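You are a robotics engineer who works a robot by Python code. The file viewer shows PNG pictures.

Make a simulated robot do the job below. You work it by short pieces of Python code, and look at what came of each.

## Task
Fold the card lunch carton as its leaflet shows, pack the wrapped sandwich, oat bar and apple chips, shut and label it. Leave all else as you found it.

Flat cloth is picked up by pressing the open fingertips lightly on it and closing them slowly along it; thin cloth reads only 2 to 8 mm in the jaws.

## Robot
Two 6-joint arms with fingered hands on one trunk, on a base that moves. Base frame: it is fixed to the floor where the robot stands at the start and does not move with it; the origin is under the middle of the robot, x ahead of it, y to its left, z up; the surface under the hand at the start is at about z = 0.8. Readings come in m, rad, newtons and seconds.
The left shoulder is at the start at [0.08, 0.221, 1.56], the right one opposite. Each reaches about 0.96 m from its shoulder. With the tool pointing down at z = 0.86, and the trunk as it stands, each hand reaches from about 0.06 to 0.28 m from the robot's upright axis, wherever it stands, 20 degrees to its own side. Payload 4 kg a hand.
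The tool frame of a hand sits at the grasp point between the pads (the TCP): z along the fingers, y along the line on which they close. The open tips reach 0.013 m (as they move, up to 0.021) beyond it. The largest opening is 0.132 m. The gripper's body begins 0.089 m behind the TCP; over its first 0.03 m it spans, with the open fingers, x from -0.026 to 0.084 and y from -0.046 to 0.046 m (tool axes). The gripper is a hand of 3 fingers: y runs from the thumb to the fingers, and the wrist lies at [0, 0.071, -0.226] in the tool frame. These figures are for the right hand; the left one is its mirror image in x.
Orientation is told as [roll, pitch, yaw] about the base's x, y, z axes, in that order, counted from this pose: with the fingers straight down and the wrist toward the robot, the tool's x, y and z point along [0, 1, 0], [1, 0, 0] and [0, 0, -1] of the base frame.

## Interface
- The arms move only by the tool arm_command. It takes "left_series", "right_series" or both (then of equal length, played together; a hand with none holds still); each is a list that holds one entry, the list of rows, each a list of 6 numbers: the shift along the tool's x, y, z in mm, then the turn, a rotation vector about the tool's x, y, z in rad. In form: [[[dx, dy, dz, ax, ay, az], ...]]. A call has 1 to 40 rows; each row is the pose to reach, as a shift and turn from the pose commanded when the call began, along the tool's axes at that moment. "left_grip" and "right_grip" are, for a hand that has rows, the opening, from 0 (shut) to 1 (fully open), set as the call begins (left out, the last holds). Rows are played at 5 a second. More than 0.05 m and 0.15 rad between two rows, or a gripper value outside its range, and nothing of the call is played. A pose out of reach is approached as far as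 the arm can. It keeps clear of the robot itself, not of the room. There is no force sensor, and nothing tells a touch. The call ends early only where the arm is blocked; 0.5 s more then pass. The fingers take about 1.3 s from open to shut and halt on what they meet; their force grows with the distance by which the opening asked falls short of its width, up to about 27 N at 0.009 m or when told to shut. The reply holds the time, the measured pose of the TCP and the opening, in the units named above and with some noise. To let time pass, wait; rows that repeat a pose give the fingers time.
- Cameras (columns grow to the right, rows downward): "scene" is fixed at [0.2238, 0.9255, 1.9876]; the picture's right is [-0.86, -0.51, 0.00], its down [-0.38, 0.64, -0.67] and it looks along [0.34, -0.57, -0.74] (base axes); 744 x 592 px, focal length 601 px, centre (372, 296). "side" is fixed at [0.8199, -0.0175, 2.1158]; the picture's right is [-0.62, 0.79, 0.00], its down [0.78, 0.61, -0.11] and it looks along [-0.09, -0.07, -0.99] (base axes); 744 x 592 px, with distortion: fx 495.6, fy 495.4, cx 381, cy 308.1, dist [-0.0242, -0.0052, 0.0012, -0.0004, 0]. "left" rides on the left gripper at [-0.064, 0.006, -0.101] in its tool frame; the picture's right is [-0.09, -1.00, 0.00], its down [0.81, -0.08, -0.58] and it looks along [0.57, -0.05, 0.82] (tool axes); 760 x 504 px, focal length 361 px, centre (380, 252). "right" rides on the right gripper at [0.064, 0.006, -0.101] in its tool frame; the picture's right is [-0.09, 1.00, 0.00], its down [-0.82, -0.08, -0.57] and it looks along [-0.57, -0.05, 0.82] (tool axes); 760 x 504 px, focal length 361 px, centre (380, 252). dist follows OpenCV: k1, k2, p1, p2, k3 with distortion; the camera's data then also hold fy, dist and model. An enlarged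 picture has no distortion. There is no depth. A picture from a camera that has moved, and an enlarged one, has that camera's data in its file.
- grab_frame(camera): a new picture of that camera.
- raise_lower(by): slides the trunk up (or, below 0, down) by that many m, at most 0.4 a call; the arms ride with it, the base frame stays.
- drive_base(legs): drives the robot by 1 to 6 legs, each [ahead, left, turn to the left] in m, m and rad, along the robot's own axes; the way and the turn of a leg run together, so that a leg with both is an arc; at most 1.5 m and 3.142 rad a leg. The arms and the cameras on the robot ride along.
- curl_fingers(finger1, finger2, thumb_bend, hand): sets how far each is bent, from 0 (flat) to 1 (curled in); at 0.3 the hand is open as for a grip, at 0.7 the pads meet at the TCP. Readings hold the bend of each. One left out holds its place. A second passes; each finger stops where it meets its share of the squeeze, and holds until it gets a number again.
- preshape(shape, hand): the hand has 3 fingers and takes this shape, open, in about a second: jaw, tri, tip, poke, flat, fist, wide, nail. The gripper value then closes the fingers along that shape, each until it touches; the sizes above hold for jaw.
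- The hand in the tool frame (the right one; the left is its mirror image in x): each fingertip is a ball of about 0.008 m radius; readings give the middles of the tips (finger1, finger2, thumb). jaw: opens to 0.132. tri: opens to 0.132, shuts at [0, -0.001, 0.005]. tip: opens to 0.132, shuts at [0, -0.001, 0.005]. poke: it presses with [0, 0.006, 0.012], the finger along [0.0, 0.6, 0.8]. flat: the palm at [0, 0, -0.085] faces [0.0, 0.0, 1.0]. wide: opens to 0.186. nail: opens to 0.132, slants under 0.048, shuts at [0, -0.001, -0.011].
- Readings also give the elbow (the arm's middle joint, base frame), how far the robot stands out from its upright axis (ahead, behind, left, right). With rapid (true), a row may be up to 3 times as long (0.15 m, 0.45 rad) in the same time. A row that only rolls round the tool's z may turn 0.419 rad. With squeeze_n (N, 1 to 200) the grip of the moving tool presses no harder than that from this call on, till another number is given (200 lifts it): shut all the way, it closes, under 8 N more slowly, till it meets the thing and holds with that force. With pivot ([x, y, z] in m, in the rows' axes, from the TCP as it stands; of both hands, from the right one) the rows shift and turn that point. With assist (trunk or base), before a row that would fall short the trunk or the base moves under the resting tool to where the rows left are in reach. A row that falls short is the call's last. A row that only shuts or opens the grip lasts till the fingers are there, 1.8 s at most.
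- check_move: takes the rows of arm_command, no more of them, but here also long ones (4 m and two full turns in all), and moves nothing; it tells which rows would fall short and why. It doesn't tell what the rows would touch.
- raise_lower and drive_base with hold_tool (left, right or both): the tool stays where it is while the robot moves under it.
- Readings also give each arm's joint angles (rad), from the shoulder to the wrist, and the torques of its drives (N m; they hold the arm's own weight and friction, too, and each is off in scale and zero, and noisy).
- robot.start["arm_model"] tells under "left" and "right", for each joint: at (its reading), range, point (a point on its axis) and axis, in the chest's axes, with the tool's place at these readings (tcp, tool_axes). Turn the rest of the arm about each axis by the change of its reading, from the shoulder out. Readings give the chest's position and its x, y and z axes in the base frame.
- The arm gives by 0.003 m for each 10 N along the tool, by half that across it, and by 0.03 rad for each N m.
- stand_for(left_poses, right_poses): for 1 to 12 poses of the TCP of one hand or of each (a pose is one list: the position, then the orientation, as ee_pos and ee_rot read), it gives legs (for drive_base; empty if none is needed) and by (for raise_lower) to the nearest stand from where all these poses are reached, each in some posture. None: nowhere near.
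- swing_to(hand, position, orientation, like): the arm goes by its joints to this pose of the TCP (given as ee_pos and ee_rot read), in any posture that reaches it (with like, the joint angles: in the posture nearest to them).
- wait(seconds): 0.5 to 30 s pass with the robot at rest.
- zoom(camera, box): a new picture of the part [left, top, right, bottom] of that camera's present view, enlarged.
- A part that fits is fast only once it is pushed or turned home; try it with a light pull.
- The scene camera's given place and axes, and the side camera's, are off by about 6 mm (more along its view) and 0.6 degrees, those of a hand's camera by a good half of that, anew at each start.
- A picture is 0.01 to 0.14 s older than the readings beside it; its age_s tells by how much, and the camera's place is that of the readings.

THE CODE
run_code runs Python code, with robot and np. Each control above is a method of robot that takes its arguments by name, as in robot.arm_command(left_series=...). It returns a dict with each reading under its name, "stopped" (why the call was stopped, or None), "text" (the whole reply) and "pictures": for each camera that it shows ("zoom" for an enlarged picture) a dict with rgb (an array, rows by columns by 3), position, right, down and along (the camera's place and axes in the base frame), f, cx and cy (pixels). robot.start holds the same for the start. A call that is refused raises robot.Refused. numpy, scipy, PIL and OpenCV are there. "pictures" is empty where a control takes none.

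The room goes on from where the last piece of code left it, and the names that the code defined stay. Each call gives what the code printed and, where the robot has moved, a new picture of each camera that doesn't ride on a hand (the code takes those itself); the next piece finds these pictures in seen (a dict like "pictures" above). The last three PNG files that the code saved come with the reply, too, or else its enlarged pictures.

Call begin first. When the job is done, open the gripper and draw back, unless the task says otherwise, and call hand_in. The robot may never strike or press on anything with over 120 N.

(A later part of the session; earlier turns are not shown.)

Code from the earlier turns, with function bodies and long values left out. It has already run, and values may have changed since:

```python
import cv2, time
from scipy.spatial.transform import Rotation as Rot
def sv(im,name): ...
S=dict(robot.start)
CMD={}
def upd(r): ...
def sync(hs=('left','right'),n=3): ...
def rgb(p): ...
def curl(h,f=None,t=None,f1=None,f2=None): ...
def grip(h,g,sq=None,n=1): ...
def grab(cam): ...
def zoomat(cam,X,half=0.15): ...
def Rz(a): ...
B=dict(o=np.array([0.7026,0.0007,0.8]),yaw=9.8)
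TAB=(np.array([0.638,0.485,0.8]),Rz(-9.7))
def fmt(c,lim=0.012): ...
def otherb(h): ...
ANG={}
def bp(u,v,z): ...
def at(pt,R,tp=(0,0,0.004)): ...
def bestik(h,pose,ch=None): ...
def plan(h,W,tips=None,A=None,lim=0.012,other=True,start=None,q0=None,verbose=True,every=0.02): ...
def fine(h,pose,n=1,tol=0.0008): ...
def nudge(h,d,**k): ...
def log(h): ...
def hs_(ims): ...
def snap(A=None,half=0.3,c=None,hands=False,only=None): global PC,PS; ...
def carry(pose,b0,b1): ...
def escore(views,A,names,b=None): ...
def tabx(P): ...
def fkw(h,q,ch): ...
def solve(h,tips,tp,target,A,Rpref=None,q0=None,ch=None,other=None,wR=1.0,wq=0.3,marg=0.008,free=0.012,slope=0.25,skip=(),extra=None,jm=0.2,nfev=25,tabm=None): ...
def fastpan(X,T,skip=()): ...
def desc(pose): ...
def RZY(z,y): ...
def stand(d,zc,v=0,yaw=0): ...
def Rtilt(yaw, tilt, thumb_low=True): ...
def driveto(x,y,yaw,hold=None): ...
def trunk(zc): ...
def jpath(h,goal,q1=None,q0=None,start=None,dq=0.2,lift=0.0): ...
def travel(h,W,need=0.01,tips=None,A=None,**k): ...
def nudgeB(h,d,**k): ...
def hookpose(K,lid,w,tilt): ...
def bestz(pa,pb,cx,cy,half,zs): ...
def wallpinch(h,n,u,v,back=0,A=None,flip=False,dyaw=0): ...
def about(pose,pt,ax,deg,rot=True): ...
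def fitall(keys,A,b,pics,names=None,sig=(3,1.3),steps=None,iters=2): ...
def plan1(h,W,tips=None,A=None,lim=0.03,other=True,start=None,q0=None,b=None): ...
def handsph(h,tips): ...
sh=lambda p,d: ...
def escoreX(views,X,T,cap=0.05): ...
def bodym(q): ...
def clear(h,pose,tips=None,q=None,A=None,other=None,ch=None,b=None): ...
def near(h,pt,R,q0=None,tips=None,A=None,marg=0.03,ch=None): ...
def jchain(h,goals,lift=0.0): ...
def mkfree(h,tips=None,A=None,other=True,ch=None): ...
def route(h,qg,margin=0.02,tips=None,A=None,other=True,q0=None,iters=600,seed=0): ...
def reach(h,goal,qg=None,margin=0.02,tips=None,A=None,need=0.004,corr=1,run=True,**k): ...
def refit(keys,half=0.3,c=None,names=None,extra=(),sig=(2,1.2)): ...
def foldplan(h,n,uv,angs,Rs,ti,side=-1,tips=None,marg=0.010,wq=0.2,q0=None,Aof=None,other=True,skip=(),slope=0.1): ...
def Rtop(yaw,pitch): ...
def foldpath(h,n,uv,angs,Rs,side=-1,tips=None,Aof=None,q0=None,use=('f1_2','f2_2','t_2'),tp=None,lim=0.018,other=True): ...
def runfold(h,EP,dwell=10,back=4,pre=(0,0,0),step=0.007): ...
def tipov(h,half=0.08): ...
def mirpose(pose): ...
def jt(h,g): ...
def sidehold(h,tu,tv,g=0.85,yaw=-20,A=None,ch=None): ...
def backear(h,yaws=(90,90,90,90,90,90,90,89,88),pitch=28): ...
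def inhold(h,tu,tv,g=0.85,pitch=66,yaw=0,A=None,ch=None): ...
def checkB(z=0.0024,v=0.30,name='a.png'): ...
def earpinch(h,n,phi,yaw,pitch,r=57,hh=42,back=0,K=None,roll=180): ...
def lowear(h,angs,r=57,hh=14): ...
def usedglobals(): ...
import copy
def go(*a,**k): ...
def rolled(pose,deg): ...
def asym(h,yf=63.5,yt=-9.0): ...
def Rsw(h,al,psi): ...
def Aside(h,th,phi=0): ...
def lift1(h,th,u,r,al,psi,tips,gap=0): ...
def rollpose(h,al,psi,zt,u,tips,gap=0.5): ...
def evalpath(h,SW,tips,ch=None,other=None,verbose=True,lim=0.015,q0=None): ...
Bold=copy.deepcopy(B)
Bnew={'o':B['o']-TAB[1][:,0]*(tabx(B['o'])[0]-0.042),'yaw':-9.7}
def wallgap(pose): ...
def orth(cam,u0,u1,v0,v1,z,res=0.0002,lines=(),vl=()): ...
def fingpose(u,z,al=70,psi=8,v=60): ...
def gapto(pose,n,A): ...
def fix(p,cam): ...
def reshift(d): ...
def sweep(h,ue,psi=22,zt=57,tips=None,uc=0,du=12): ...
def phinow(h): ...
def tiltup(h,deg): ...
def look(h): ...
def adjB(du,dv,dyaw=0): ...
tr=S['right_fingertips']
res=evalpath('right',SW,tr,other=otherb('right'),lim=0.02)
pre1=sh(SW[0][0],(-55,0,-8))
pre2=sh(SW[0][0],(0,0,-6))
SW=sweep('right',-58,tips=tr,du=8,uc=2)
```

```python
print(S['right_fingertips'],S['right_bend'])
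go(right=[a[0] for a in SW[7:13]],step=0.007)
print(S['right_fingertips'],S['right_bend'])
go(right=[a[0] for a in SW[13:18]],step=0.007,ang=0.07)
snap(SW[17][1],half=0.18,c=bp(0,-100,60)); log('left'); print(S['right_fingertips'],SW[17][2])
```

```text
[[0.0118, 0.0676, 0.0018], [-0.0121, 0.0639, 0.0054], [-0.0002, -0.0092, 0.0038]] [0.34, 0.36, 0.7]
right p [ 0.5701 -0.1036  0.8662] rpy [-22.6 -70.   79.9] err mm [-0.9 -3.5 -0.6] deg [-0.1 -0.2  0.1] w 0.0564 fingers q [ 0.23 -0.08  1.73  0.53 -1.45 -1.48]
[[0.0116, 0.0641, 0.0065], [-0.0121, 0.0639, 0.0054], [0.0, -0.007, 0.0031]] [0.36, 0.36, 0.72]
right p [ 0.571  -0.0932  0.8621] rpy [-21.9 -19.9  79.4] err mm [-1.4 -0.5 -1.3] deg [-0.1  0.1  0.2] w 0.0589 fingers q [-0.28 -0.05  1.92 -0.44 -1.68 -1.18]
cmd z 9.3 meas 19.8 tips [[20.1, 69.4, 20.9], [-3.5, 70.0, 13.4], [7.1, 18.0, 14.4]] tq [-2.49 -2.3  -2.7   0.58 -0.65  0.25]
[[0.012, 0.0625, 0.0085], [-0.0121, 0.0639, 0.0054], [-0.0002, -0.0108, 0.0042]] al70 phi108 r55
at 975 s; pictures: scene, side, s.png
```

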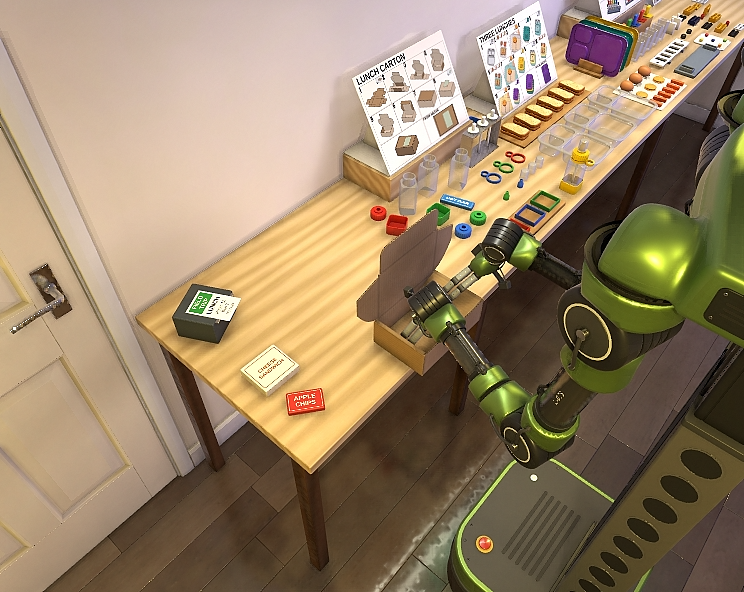

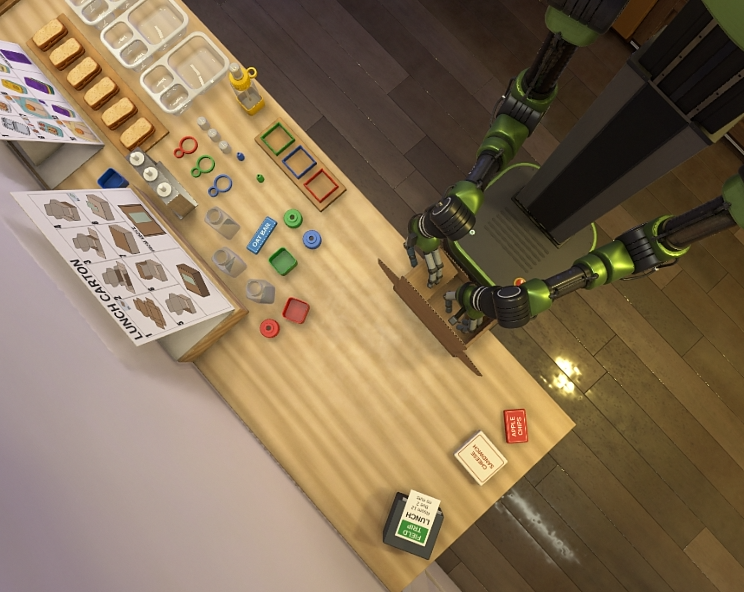

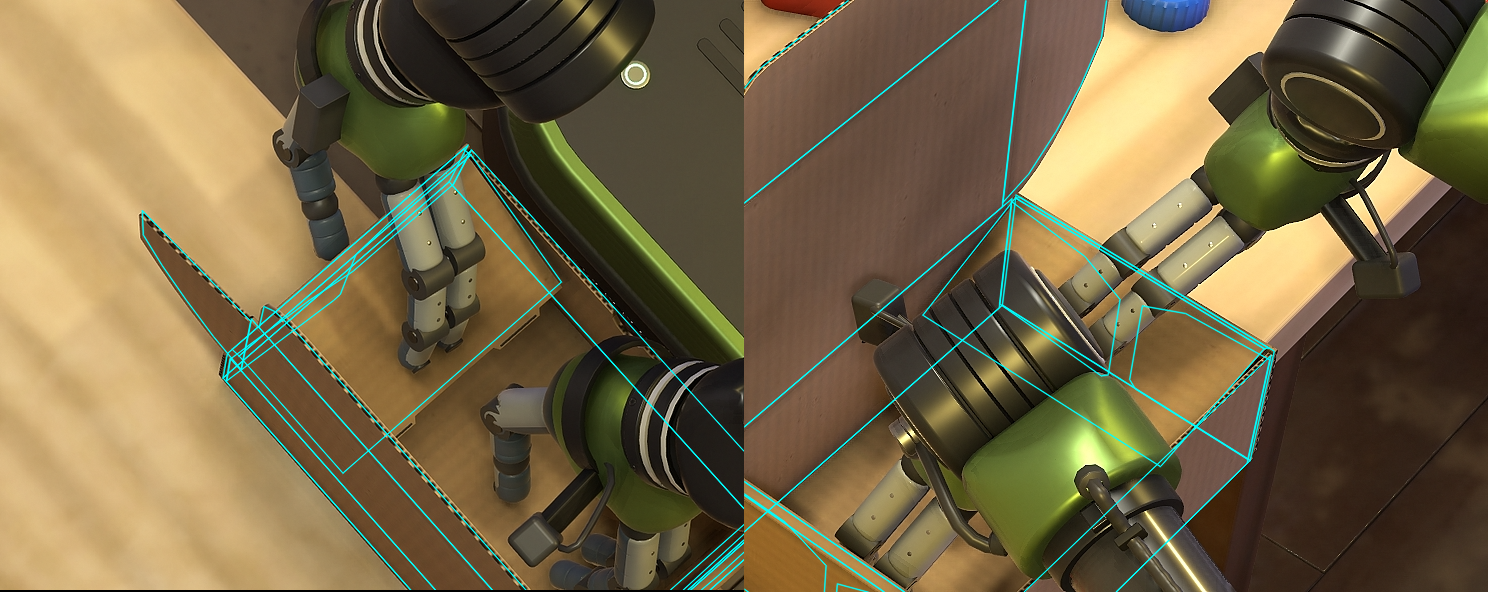

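```python
go(right=[a[0] for a in SW[18:]],step=0.007,ang=0.07,quiet=True); phinow('right')
nudge('right',[0,0,-7],step=0.004,quiet=True)
curl('right',f=0.46); phinow('right')
nudge('right',[0,0,-10],step=0.004,quiet=True); phinow('right')
curl('right',f=0.52); phinow('right')
p=at(bp(1,-128,18),Rsw('right',86,15),tr[2])
plan1('right',[p],S['right_fingertips'],Aside('right',90,150))
go(right=p,step=0.004,ang=0.05); phinow('right')
log('left'); look('right')
```

```text
phi 129.0 tips [[-9.0, -56.0, 52.0], [12.0, -55.0, 64.0], [0.0, -127.0, 58.0]]
right curl [[0.0118, 0.0589, 0.0064], [-0.012, 0.0485, 0.0058], [-0.0004, -0.0094, 0.0054]] [0.39, 0.45, 0.7] 0.055 None
phi 135.0 tips [[-10.0, -60.0, 46.0], [12.0, -71.0, 55.0], [2.0, -128.0, 49.0]]
phi 141.0 tips [[-10.0, -63.0, 39.0], [12.0, -69.0, 46.0], [1.0, -129.0, 40.0]]
right curl [[0.0128, 0.0431, 0.005], [-0.0118, 0.0379, 0.0062], [-0.0004, -0.009, 0.0039]] [0.49, 0.52, 0.7] 0.0373 None
phi 154.0 tips [[-10.0, -77.0, 36.0], [13.0, -82.0, 44.0], [2.0, -129.0, 40.0]]
r e0 m0.24 dq0.06 [-0.4  0.1  1.7 -0.7 -1.8 -1.2] iR:-8(f2_2) SR:1(t_2) eFR:5(t_2) base:7(f1_2) eKR:9(t_2) table:9(f1_2) pR:10(cam) F:10(cam)
right p [ 0.5735 -0.0922  0.8238] rpy [-15.1  -4.1  79.5] err mm [ 1.5 -0.5  1.5] deg [ 0.1 -0.1  0.2] w 0.0305 fingers q [-0.4   0.06  1.7  -0.68 -1.77 -1.19]
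phi 165.0 tips [[-9.0, -84.0, 19.0], [14.0, -84.0, 23.0], [3.0, -128.0, 20.0]]
cmd z 9.3 meas 19.9 tips [[19.5, 70.1, 21.1], [-4.4, 70.1, 13.7], [7.5, 19.3, 14.6]] tq [-1.1  -3.1  -2.63  0.27 -0.77  0.36]
at 983 s; pictures: scene, side, a.png
```

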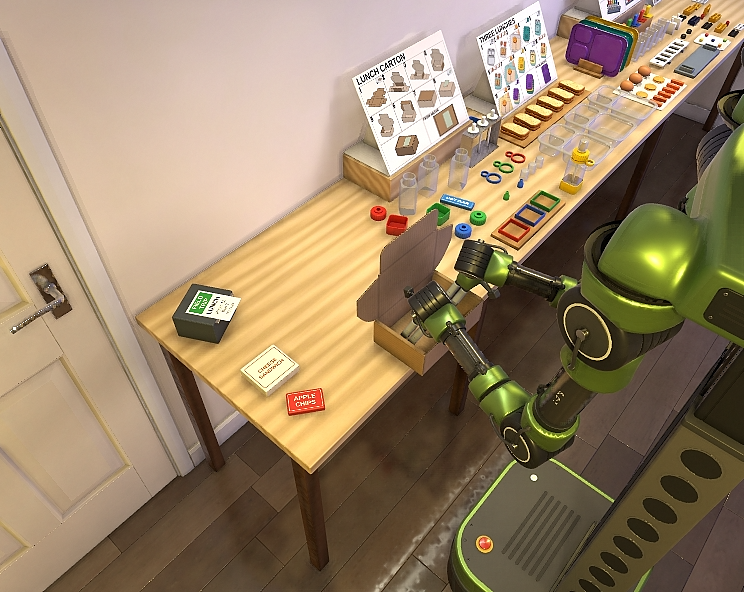

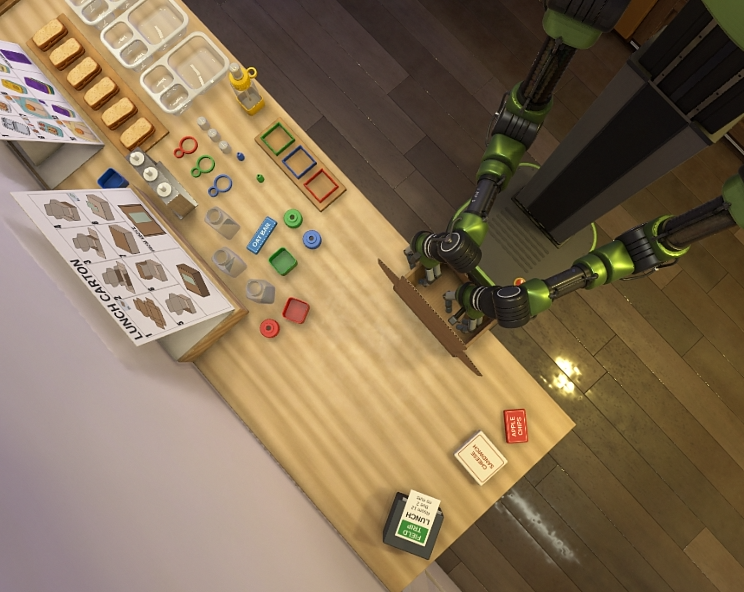

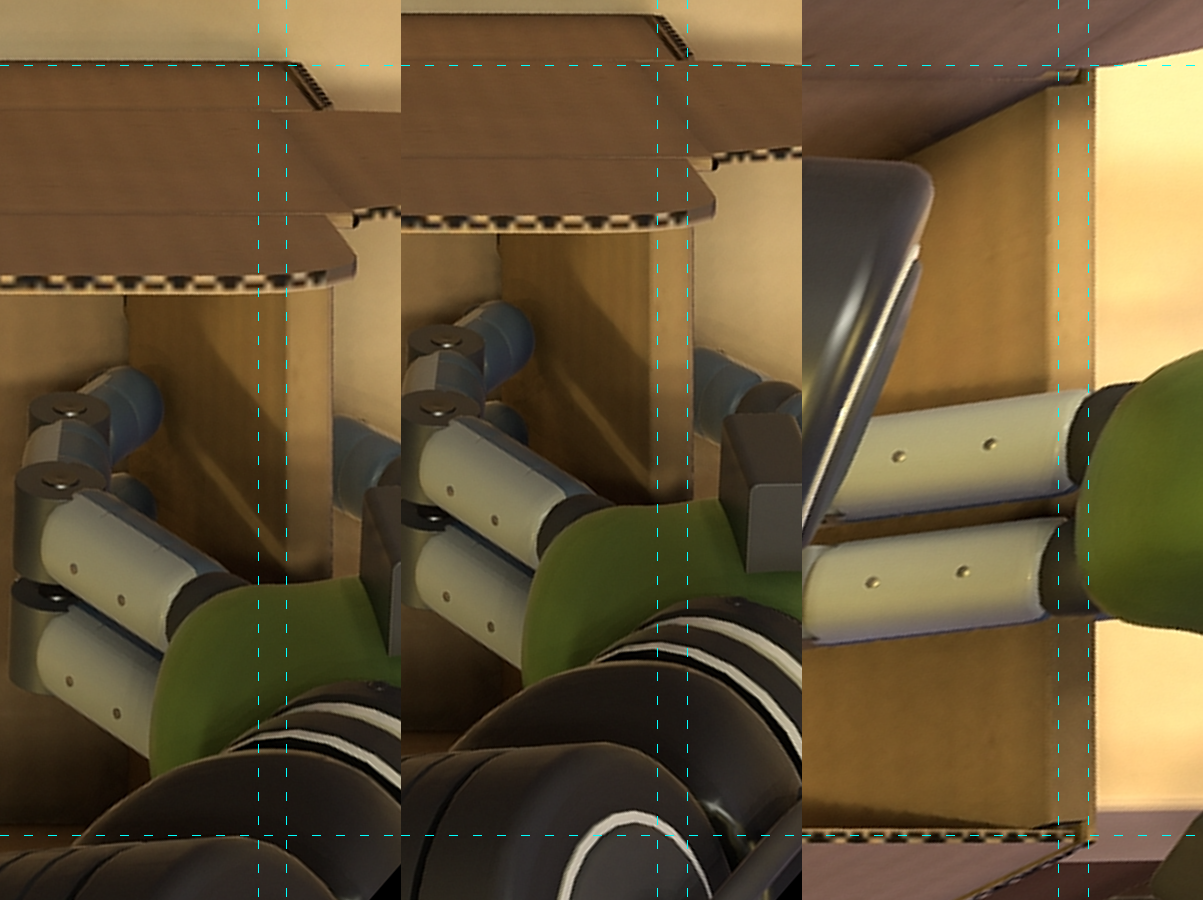

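```python
nudge('right',[0,0,-3],step=0.003,quiet=True)
curl('right',f=0.8); upd(robot.wait(seconds=1.0)); print(S['right_fingertips'],S['right_bend'],S['right_grip_width']); phinow('right')
log('left'); look('right')
```

```text
right curl [[0.0118, 0.0332, 0.0075], [-0.0117, 0.0309, 0.0067], [0.0004, -0.0105, 0.0046]] [0.55, 0.55, 0.7] 0.03 None
[[0.0118, 0.0332, 0.0075], [-0.0115, 0.0317, 0.0079], [0.0006, -0.0106, 0.0044]] [0.54, 0.55, 0.7] 0.0295
phi 165.0 tips [[-9.0, -84.0, 15.0], [13.0, -86.0, 21.0], [1.0, -128.0, 18.0]]
cmd z 9.3 meas 20.1 tips [[19.4, 69.9, 21.3], [-4.5, 69.9, 13.9], [7.3, 18.6, 14.9]] tq [-0.61 -2.92 -3.36  0.09 -1.08  0.43]
at 986 s; pictures: scene, side, a.png
```

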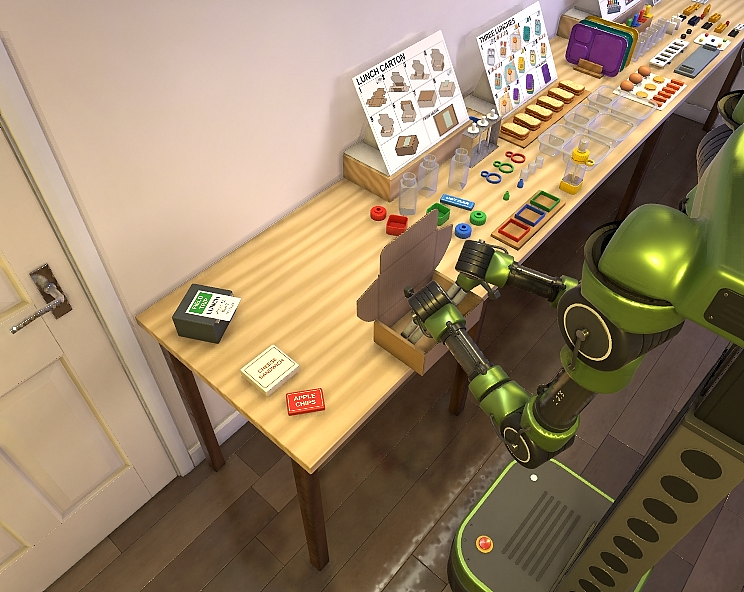

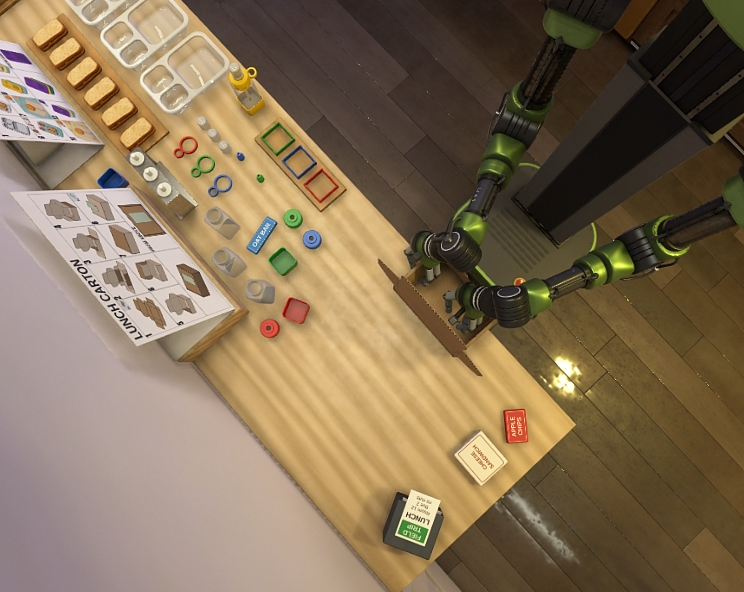

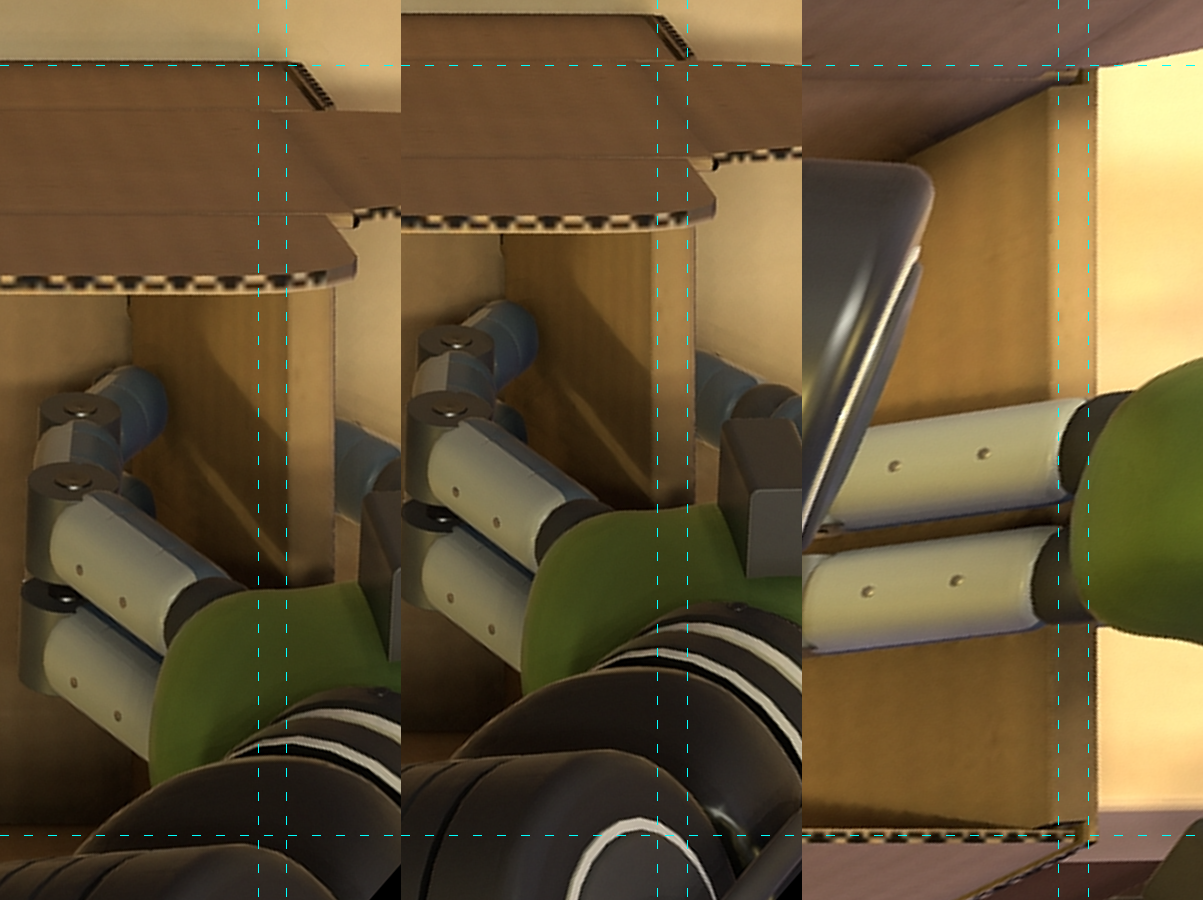

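```python
for i in range(2):
    p=tiltup('right',5)
    go(right=p,ang=0.02,step=0.003,quiet=True); upd(robot.wait(seconds=0.5)); print(S['right_fingertips'],S['right_bend'],S['right_grip_width']); phinow('right')
curl('right',f=0.53,t=0.66)
go(right=(bp(1,-116,21),Rsw('right',86,15)),step=0.004,ang=0.05,quiet=True); phinow('right')
grip('right',0,200); upd(robot.wait(seconds=1.0)); print(S['right_fingertips'],S['right_bend'],S['right_grip_width']); phinow('right')
log('left'); look('right')
```

```text
finger dz [0.01213579 0.07624377 3.87865657]
[[0.0119, 0.033, 0.0077], [-0.0115, 0.0317, 0.0079], [0.0, -0.0088, 0.0039]] [0.54, 0.55, 0.69] 0.0283
phi 167.0 tips [[-10.0, -86.0, 16.0], [13.0, -87.0, 22.0], [1.0, -128.0, 16.0]]
finger dz [-0.02408762 -0.15133184  3.71589045]
[[0.0119, 0.033, 0.0077], [-0.0115, 0.0317, 0.0079], [-0.001, -0.0078, 0.0038]] [0.54, 0.55, 0.72] 0.0275
phi 168.0 tips [[-10.0, -87.0, 18.0], [13.0, -89.0, 23.0], [2.0, -128.0, 15.0]]
right curl [[0.0123, 0.0312, 0.0083], [-0.0117, 0.0312, 0.0083], [-0.0002, -0.0188, 0.0043]] [0.55, 0.55, 0.64] 0.0365 None
phi 166.0 tips [[-9.0, -84.0, 13.0], [13.0, -80.0, 19.0], [2.0, -131.0, 15.0]]
right grip 0 [[0.0126, 0.0152, 0.0018], [-0.0132, 0.0152, 0.0031], [0.0002, -0.0057, 0.0006]] [0.67, 0.67, 0.79] 0.0173 None
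[[0.0126, 0.0152, 0.0018], [-0.0132, 0.0152, 0.0031], [0.0002, -0.0058, 0.0018]] [0.67, 0.67, 0.77] 0.0158
phi 184.0 tips [[-11.0, -105.0, 12.0], [14.0, -105.0, 17.0], [1.0, -126.0, 14.0]]
cmd z 9.3 meas 19.1 tips [[17.6, 66.9, 19.8], [-5.9, 68.4, 12.8], [5.4, 22.0, 15.2]] tq [-0.29 -2.67 -1.87 -0.14 -0.68  0.32]
at 995 s; pictures: scene, side, a.png
```

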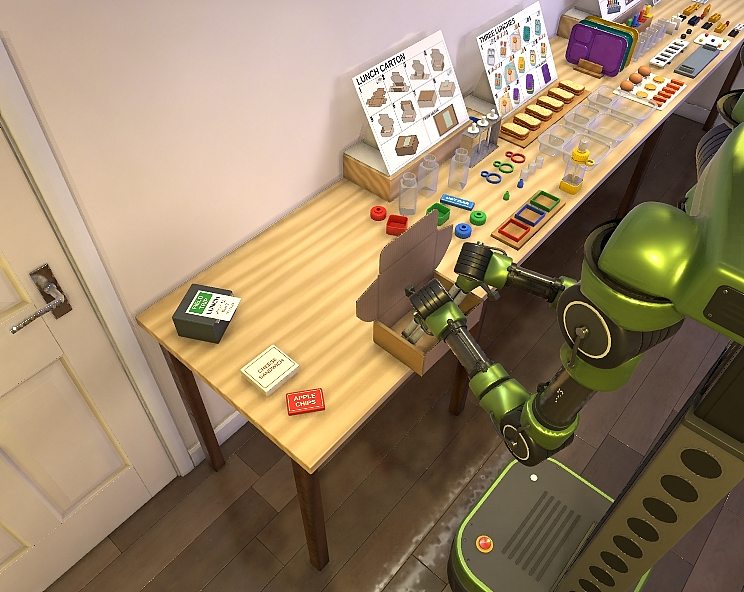

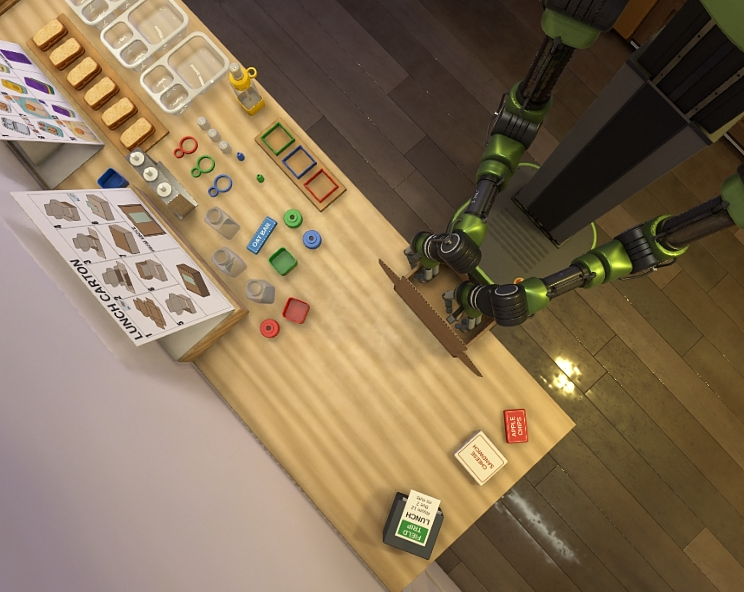

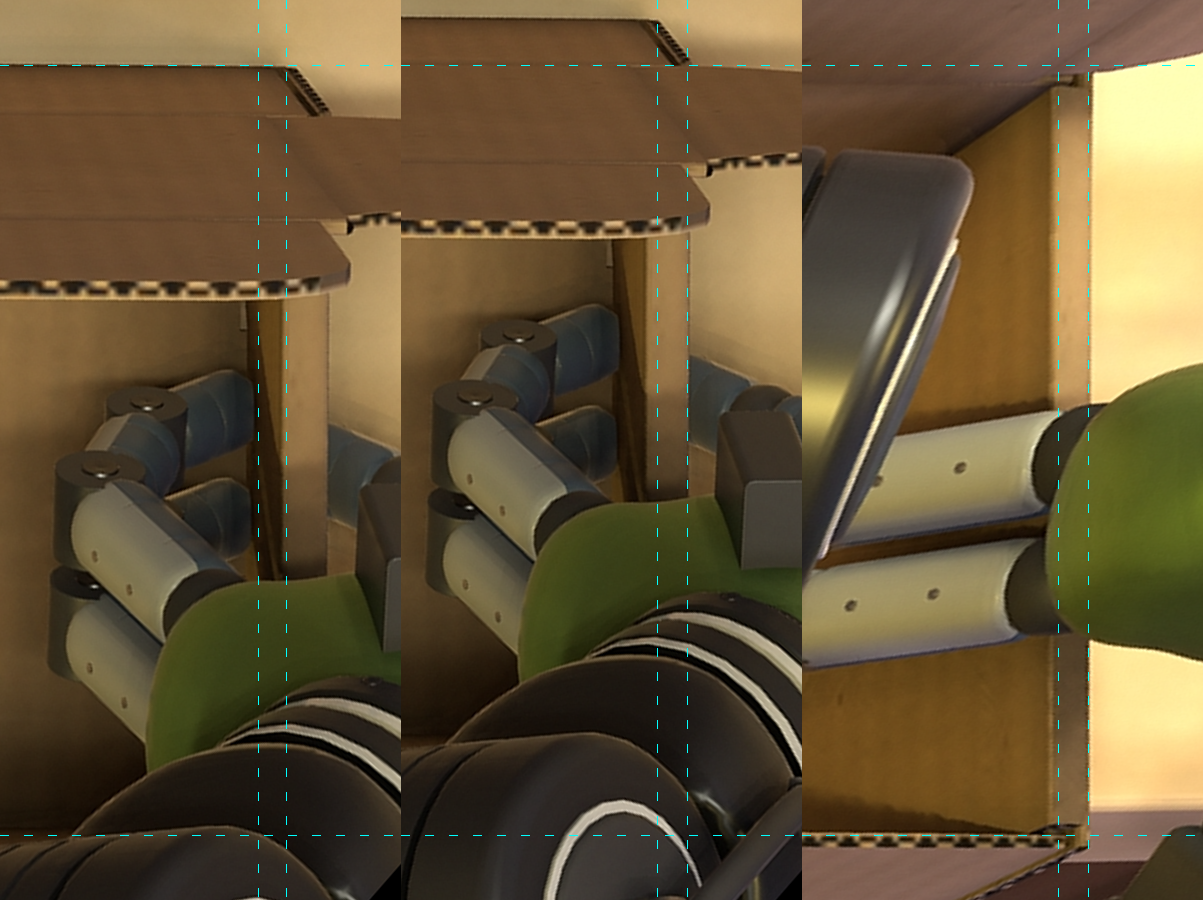

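```python
ANG.update(SR=90,pR=90,iR=90,eFR=90,eKR=90,eKL=90,eFL=90)
nudge('left',[0,0,16],quiet=True); sync('left',1)
W=[sh(CMD['left'],(-15,-3,95)),sh(CMD['left'],(-50,170,125))]
e_,c_,q_=plan1('left',W); assert c_>0.004
go(left=W,quiet=True)
adjB(-1,1.2,0)
Bold=copy.deepcopy(B)
Bnew={'o':B['o']+TAB[1][:,0]*(0.108-tabx(B['o'])[0])+TAB[1][:,1]*0.0,'yaw':-9.7}
p=carry(CMD['right'],Bold,Bnew); p=(p[0]+[0,0,0.0008],p[1])
go(right=p,step=0.008)
B.update(copy.deepcopy(Bnew))
grip('right',0.3)
W=[(bp(-5,-118,110),Rsw('right',80,20)),(bp(-130,-200,140),Rsw('right',50,20))]
plan1('right',W)
go(right=W,step=0.015,quiet=True)
snap(half=0.2,c=bp(0,0,60))
```

```text
l e0 m0.10 dq0.04 [ 0.2 -0.   2.2  0.7 -1.9  1.6] other:-11(palm) pL:12(f2_0) iL:12(f2_0) eFL:17(f2_0) SL:18(f2_0) base:19(t_2) lid:19(cam) eKL:21(f1_1) table:22(t_2) tuck:27(cam)
Traceback (most recent call last):
  File "code158", line 5, in <module>
    e_,c_,q_=plan1('left',W); assert c_>0.004
                                     ^^^^^^^^
AssertionError
at 996 s; pictures: scene, side
```

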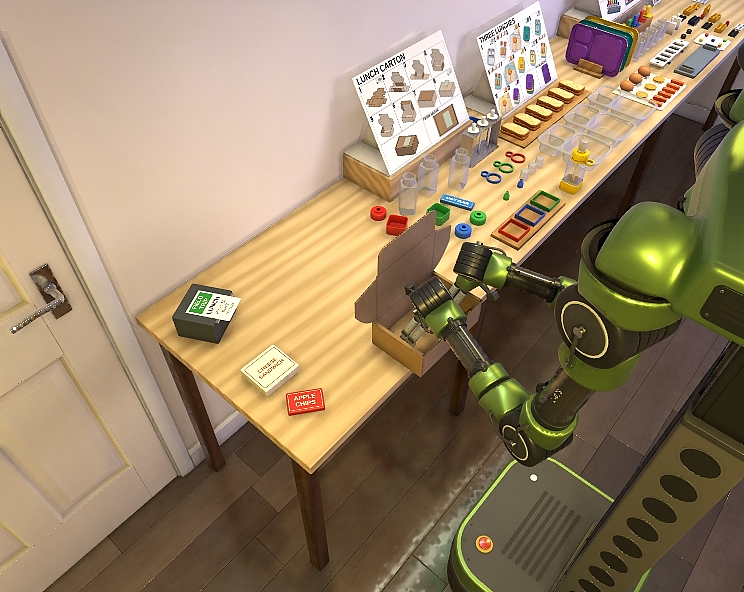

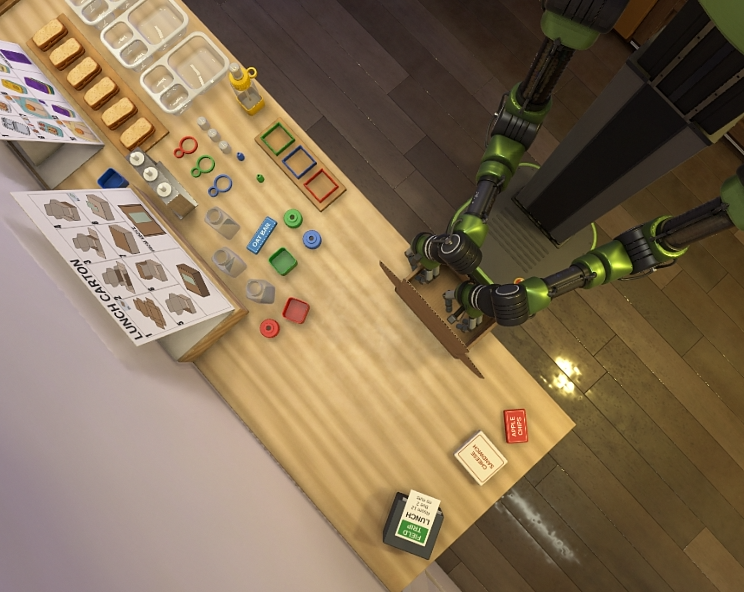

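```python
adjB(-1,4,0)
c0=CMD['left']
def lean(pose,deg): return about(pose,pose[0],Rz(B['yaw'])[:,0],deg)
for dg in (-10,-15,-20):
    W=[sh(lean(c0,dg*0.5),(-4,0,30)),sh(lean(c0,dg),(-12,12,70)),sh(lean(c0,dg),(-20,40,95)),sh(lean(c0,dg),(-50,170,125))]
    print(dg); plan('left',W,lim=0.02)
```

```text
-10
l0 e0 m0.61 dq0.05 [-0.3  0.   1.8  0.6 -1.4  1.7] pL:14(f2_0) iL:14(f2_0) lid:19(cam) eFL:20(f2_0) SL:20(f2_0)
l1 e0 m0.52 dq0.04 [-0.2 -0.   1.9  0.7 -1.5  1.8] pL:14(f2_1) iL:14(f2_1) SL:20(f2_1)
l2 e0 m0.42 dq0.05 [-0.1 -0.   2.   0.7 -1.6  1.8] pL:17(f2_2) iL:17(f2_2)
l3 e0 m0.10 dq0.06 [ 0.3 -0.   2.2  0.9 -1.9  1.6] 
-15
l0 e0 m0.62 dq0.08 [-0.2  0.   1.8  0.7 -1.4  1.7] pL:13(f2_0) iL:13(f2_0) eFL:18(f2_0) SL:19(f2_0) lid:19(cam)
l1 e0 m0.54 dq0.05 [-0.1 -0.   1.9  0.8 -1.5  1.7] pL:13(f2_1) iL:13(f2_1) SL:18(f2_1) eFL:19(f2_1)
l2 e0 m0.43 dq0.05 [-0.1 -0.   2.   0.8 -1.6  1.7] pL:16(f2_2) iL:16(f2_2) SL:20(f2_2)
l3 e0 m0.10 dq0.06 [ 0.3 -0.   2.1  1.  -1.9  1.6] 
-20
l0 e0 m0.63 dq0.10 [-0.2 -0.   1.8  0.7 -1.4  1.7] pL:12(f2_0) iL:12(f2_0) SL:17(f2_0) eFL:17(f2_0) lid:19(cam)
l1 e0 m0.55 dq0.07 [-0.1 -0.   1.9  0.9 -1.5  1.7] pL:10(f2_1) iL:10(f2_1) SL:16(f2_1) eFL:17(f2_1)
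l2 e0 m0.45 dq0.05 [-0.  -0.   2.   0.9 -1.6  1.7] pL:14(f2_2) iL:14(f2_2) SL:18(f2_2)
l3 e0 m0.10 dq0.06 [ 0.4 -0.   2.1  1.1 -1.9  1.6] pL:20(f2_2) SL:20(f2_2)
at 996 s; pictures: none, as the robot has not moved
```

```python
dg=-12
W=[sh(lean(c0,dg*0.5),(-4,0,30)),sh(lean(c0,dg),(-12,12,70)),sh(lean(c0,dg),(-20,40,95)),sh(lean(c0,dg),(-50,170,125))]
go(left=W,quiet=True,step=0.02)
Bold=copy.deepcopy(B)
Bnew={'o':B['o']+TAB[1][:,0]*(0.108-tabx(B['o'])[0]),'yaw':-9.7}
p=carry(CMD['right'],Bold,Bnew); p=(p[0]+[0,0,0.0008],p[1])
go(right=p,step=0.008)
B.update(copy.deepcopy(Bnew))
grip('right',0.3)
W=[(bp(-5,-118,110),Rsw('right',80,20)),(bp(-130,-200,140),Rsw('right',50,20))]
e_,c_,q_=plan1('right',W); assert c_>0.003
go(right=W,step=0.015,quiet=True)
snap(half=0.2,c=bp(0,0,60))
```

```text
right p [ 0.6474 -0.1019  0.8204] rpy [-15.2  -3.7  80.5] err mm [ 1.6 -0.7 -1.4] deg [-0.3 -0.1  0.2] w 0.0123 jaw q [-0.35  0.24  1.46 -0.68 -1.68 -1.21]
right grip 0.3 [[0.0121, 0.0283, 0.0054], [-0.0124, 0.0287, 0.0054], [-0.0004, -0.0284, 0.0036]] [0.58, 0.58, 0.58] 0.0403 None
r e0 m0.19 dq0.05 [ 0.2 -0.1  2.2  0.  -1.8 -1.5] iR:11(f1_2) pR:12(f2_2) eFR:14(f1_2) eKR:15(f2_2) base:17(f1_2) SR:17(f1_2) table:18(t_2) F:19(cam)
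at 1008 s; pictures: scene, side, s.png
```

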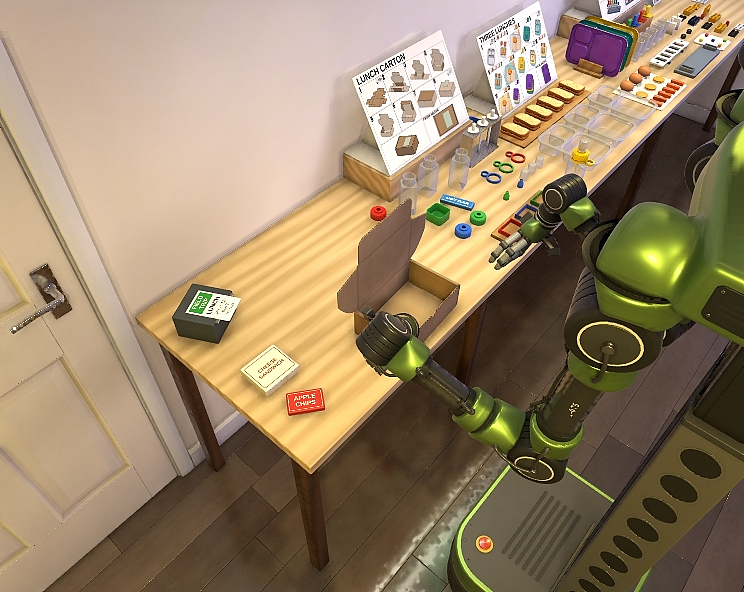

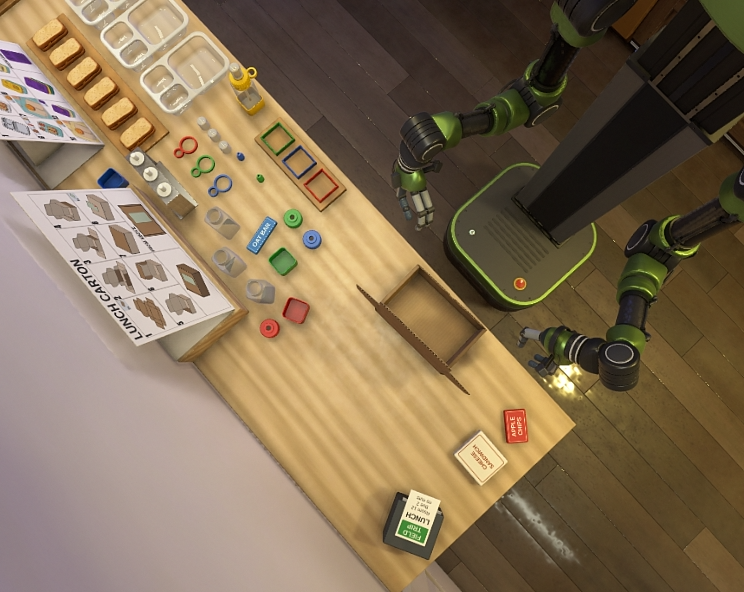

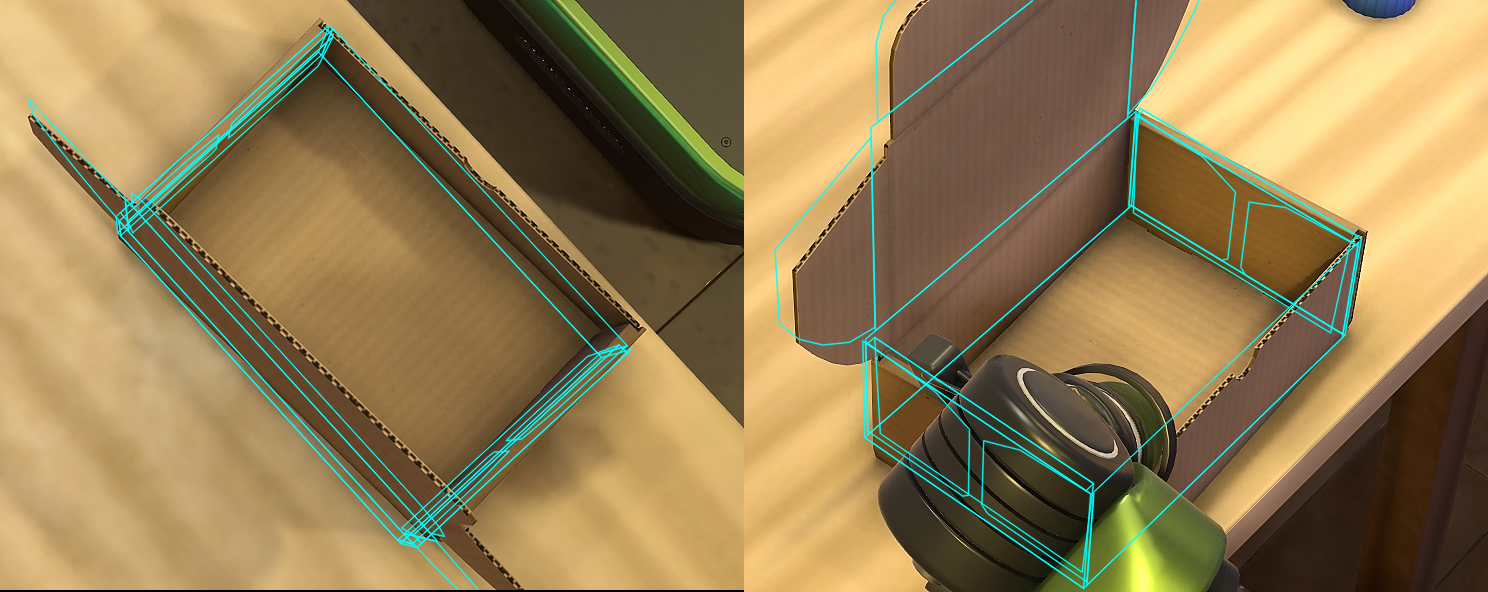

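```python
adjB(-9,0,3.3)
refit(['x','y','yaw'],half=0.22,c=bp(0,0,70))
def topcheck(z=81.5):
    ims=[orth(c,-95,95,-135,135,z,0.00036,lines=(-77,77),vl=(-118.8,-110.2,110.2,118.8)) for c in('side','scene')]
    sv(hs_(ims),'a.png')
topcheck()
```

```text
score 15.5 [0.658  0.0175 0.8   ] yaw -6.3 [0 0] {}
at 1008 s; pictures: s.png, a.png
```

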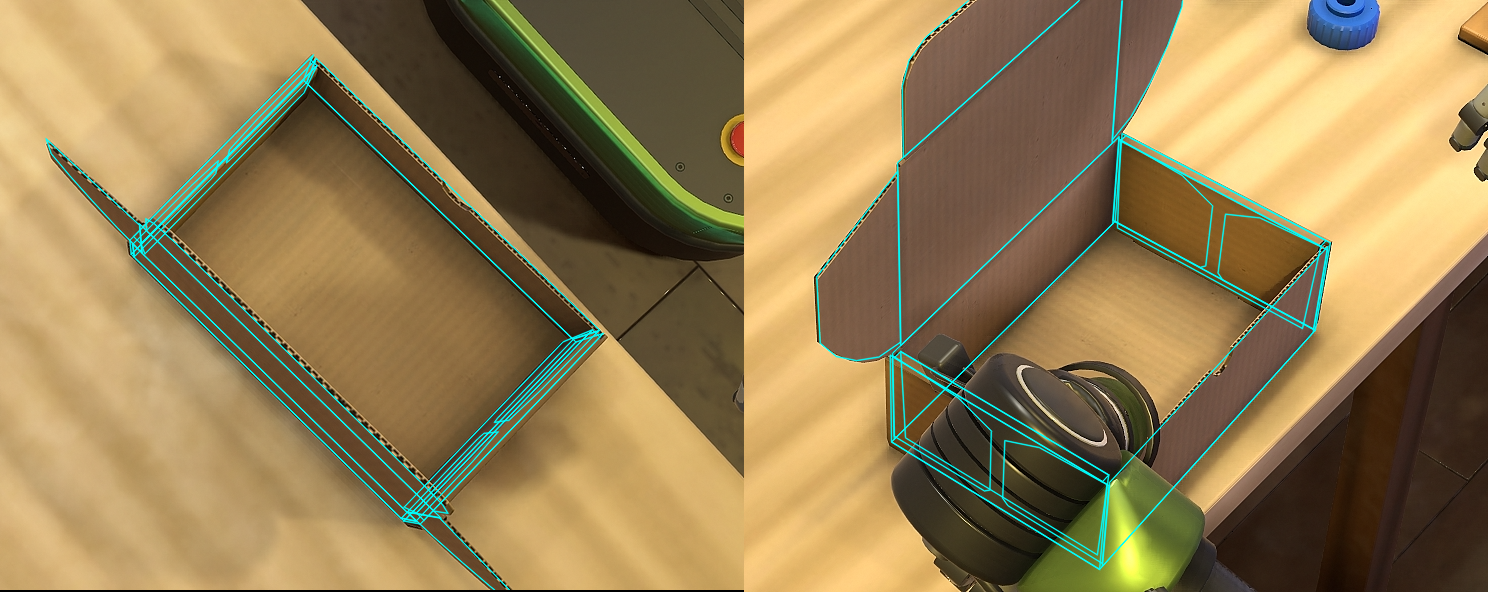

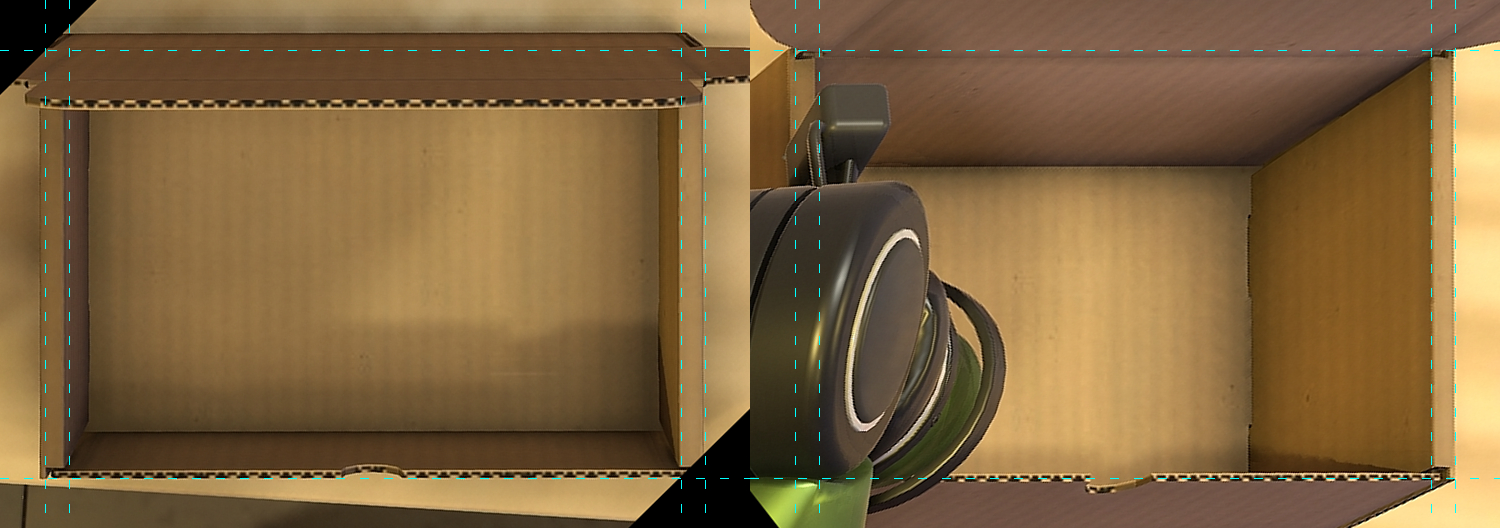

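```python
adjB(0,1.2,0.1)
def lookpose(h,campos,target,up=None,roll=0):
    """tool pose that puts the hand camera at campos looking at target; picture's down is away from 'up'"""
    sx=1 if h=='right' else -1
    c=np.array([sx*0.064,0.006,-0.101]); al=np.array([-sx*0.57,-0.05,0.82]); al/=np.linalg.norm(al); dn=np.array([-sx*0.82,-0.08,-0.57]); dn-=al*(dn@al); dn/=np.linalg.norm(dn)
    Mt=np.c_[np.cross(dn,al),dn,al]
    a=np.array(target)-np.array(campos); a/=np.linalg.norm(a); d=-np.array(up if up is not None else [0,0,1.]); d=d-a*(d@a); d/=np.linalg.norm(d)
    d=Rot.from_rotvec(a*np.radians(roll)).apply(d)
    R=np.c_[np.cross(d,a),d,a]@Mt.T
    return (np.array(campos)-R@c,R)
for h,s in(('left',1),('right',-1)):
    for cp in [(-60,40*s,190),(-90,60*s,200),(-40,60*s,210)]:
        p=lookpose(h,bp(*cp),bp(20,-s*60,30)); q,e,m=bestik(h,p); print(h,cp,desc(p),'e%.0f m%.2f'%(e*1000,m),fmt(clear(h,p,None,q,None,otherb(h)),0.03))
```

```text
left (-60, 40, 190) p[-11 -22 100] z[ 0.6  -0.75 -0.28] y[0.8  0.6  0.09] e0 m0.52 F:9(tag) pL:17(tag) iL:17(tag) SL:19(tag) eFL:20(tag)
left (-90, 60, 200) p[-32  -4 117] z[ 0.66 -0.73 -0.2 ] y[0.75 0.66 0.09] e0 m0.57 F:28(t_1)
left (-40, 60, 210) p[ -7  -8 117] z[ 0.42 -0.85 -0.32] y[0.91 0.41 0.09] e0 m0.24 SL:23(tag) pL:23(tag) iL:24(tag) F:26(tag) eFL:28(tag)
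right (-60, -40, 190) p[-11  22 100] z[ 0.6   0.75 -0.28] y[ 0.8  -0.6   0.09] e0 m0.40 F:9(tag) pR:17(tag) iR:17(tag) SR:19(tag) eFR:20(tag)
right (-90, -60, 200) p[-32   4 117] z[ 0.66  0.73 -0.2 ] y[ 0.75 -0.66  0.09] e0 m0.44 F:27(t_2)
right (-40, -60, 210) p[ -7   8 117] z[ 0.42  0.85 -0.32] y[ 0.91 -0.41  0.09] e0 m0.14 SR:23(tag) pR:23(tag) iR:24(tag) F:26(tag) eFR:28(tag)
at 1008 s; pictures: none, as the robot has not moved
```

```python
def inspect_tabs(h):
    s=1 if h=='left' else -1
    grip(h,0.9)
    p=lookpose(h,bp(-70,s*90,235),bp(0,-s*75,0)); back=CMD[h]
    reach(h,p)
    ims=[rgb(zoomat(h,bp(u,-s*110,3),0.035)) for u in(41,-41)]
    ims=[cv2.resize(i,(560,372)) for i in [rgb(grab(h))]+ims]
    reach(h,back)
    return hs_(ims)
a=inspect_tabs('left'); b=inspect_tabs('right'); sv(np.vstack([a,b]),'a.png')
```

```text
left grip 0.9 [[-0.0119, 0.0672, 0.0057], [0.012, 0.0673, 0.0063], [0.0004, -0.0688, 0.0042]] [0.34, 0.34, 0.34] 0.1185 None
l e0 m0.09 dq0.08 [ 0.1  0.1  1.6  1.3 -1.9  0.1] SL:23(f2_2) pL:23(f2_2) iL:25(f2_2)
left p [0.6194 0.0421 0.9435] rpy [-72.1  -4.9  14.6] err mm [-0.6 -0.3  0.5] deg [ 0.   0.2 -0.3] w 0.1186 jaw q [ 0.06  0.1   1.57  1.29 -1.92  0.14]
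l e0 m0.09 dq0.08 [ 0.3 -0.   2.1  0.9 -1.9  1.6] SL:23(f2_2) pL:23(f2_2) iL:25(f2_2)
left p [0.5889 0.2453 0.9504] rpy [-17.1   6.9  79. ] err mm [-0.3  1.3 -0.1] deg [-0.   0.1 -0. ] w 0.1186 jaw q [ 0.29 -0.05  2.15  0.94 -1.91  1.6 ]
right grip 0.9 [[0.0125, 0.068, 0.0046], [-0.0117, 0.0665, 0.0047], [0.0003, -0.068, 0.004]] [0.34, 0.34, 0.34] 0.119 None
Traceback (most recent call last):
  File "code163", line 11, in <module>
    a=inspect_tabs('left'); b=inspect_tabs('right'); sv(np.vstack([a,b]),'a.png')
                              ~~~~~~~~~~~~^^^^^^^^^
  File "code163", line 6, in inspect_tabs
    reach(h,p)
    ~~~~~^^^^^
RuntimeError: goal out of reach
at 1021 s; pictures: scene, side, 1272_zoom.png, 1274_zoom.png
```

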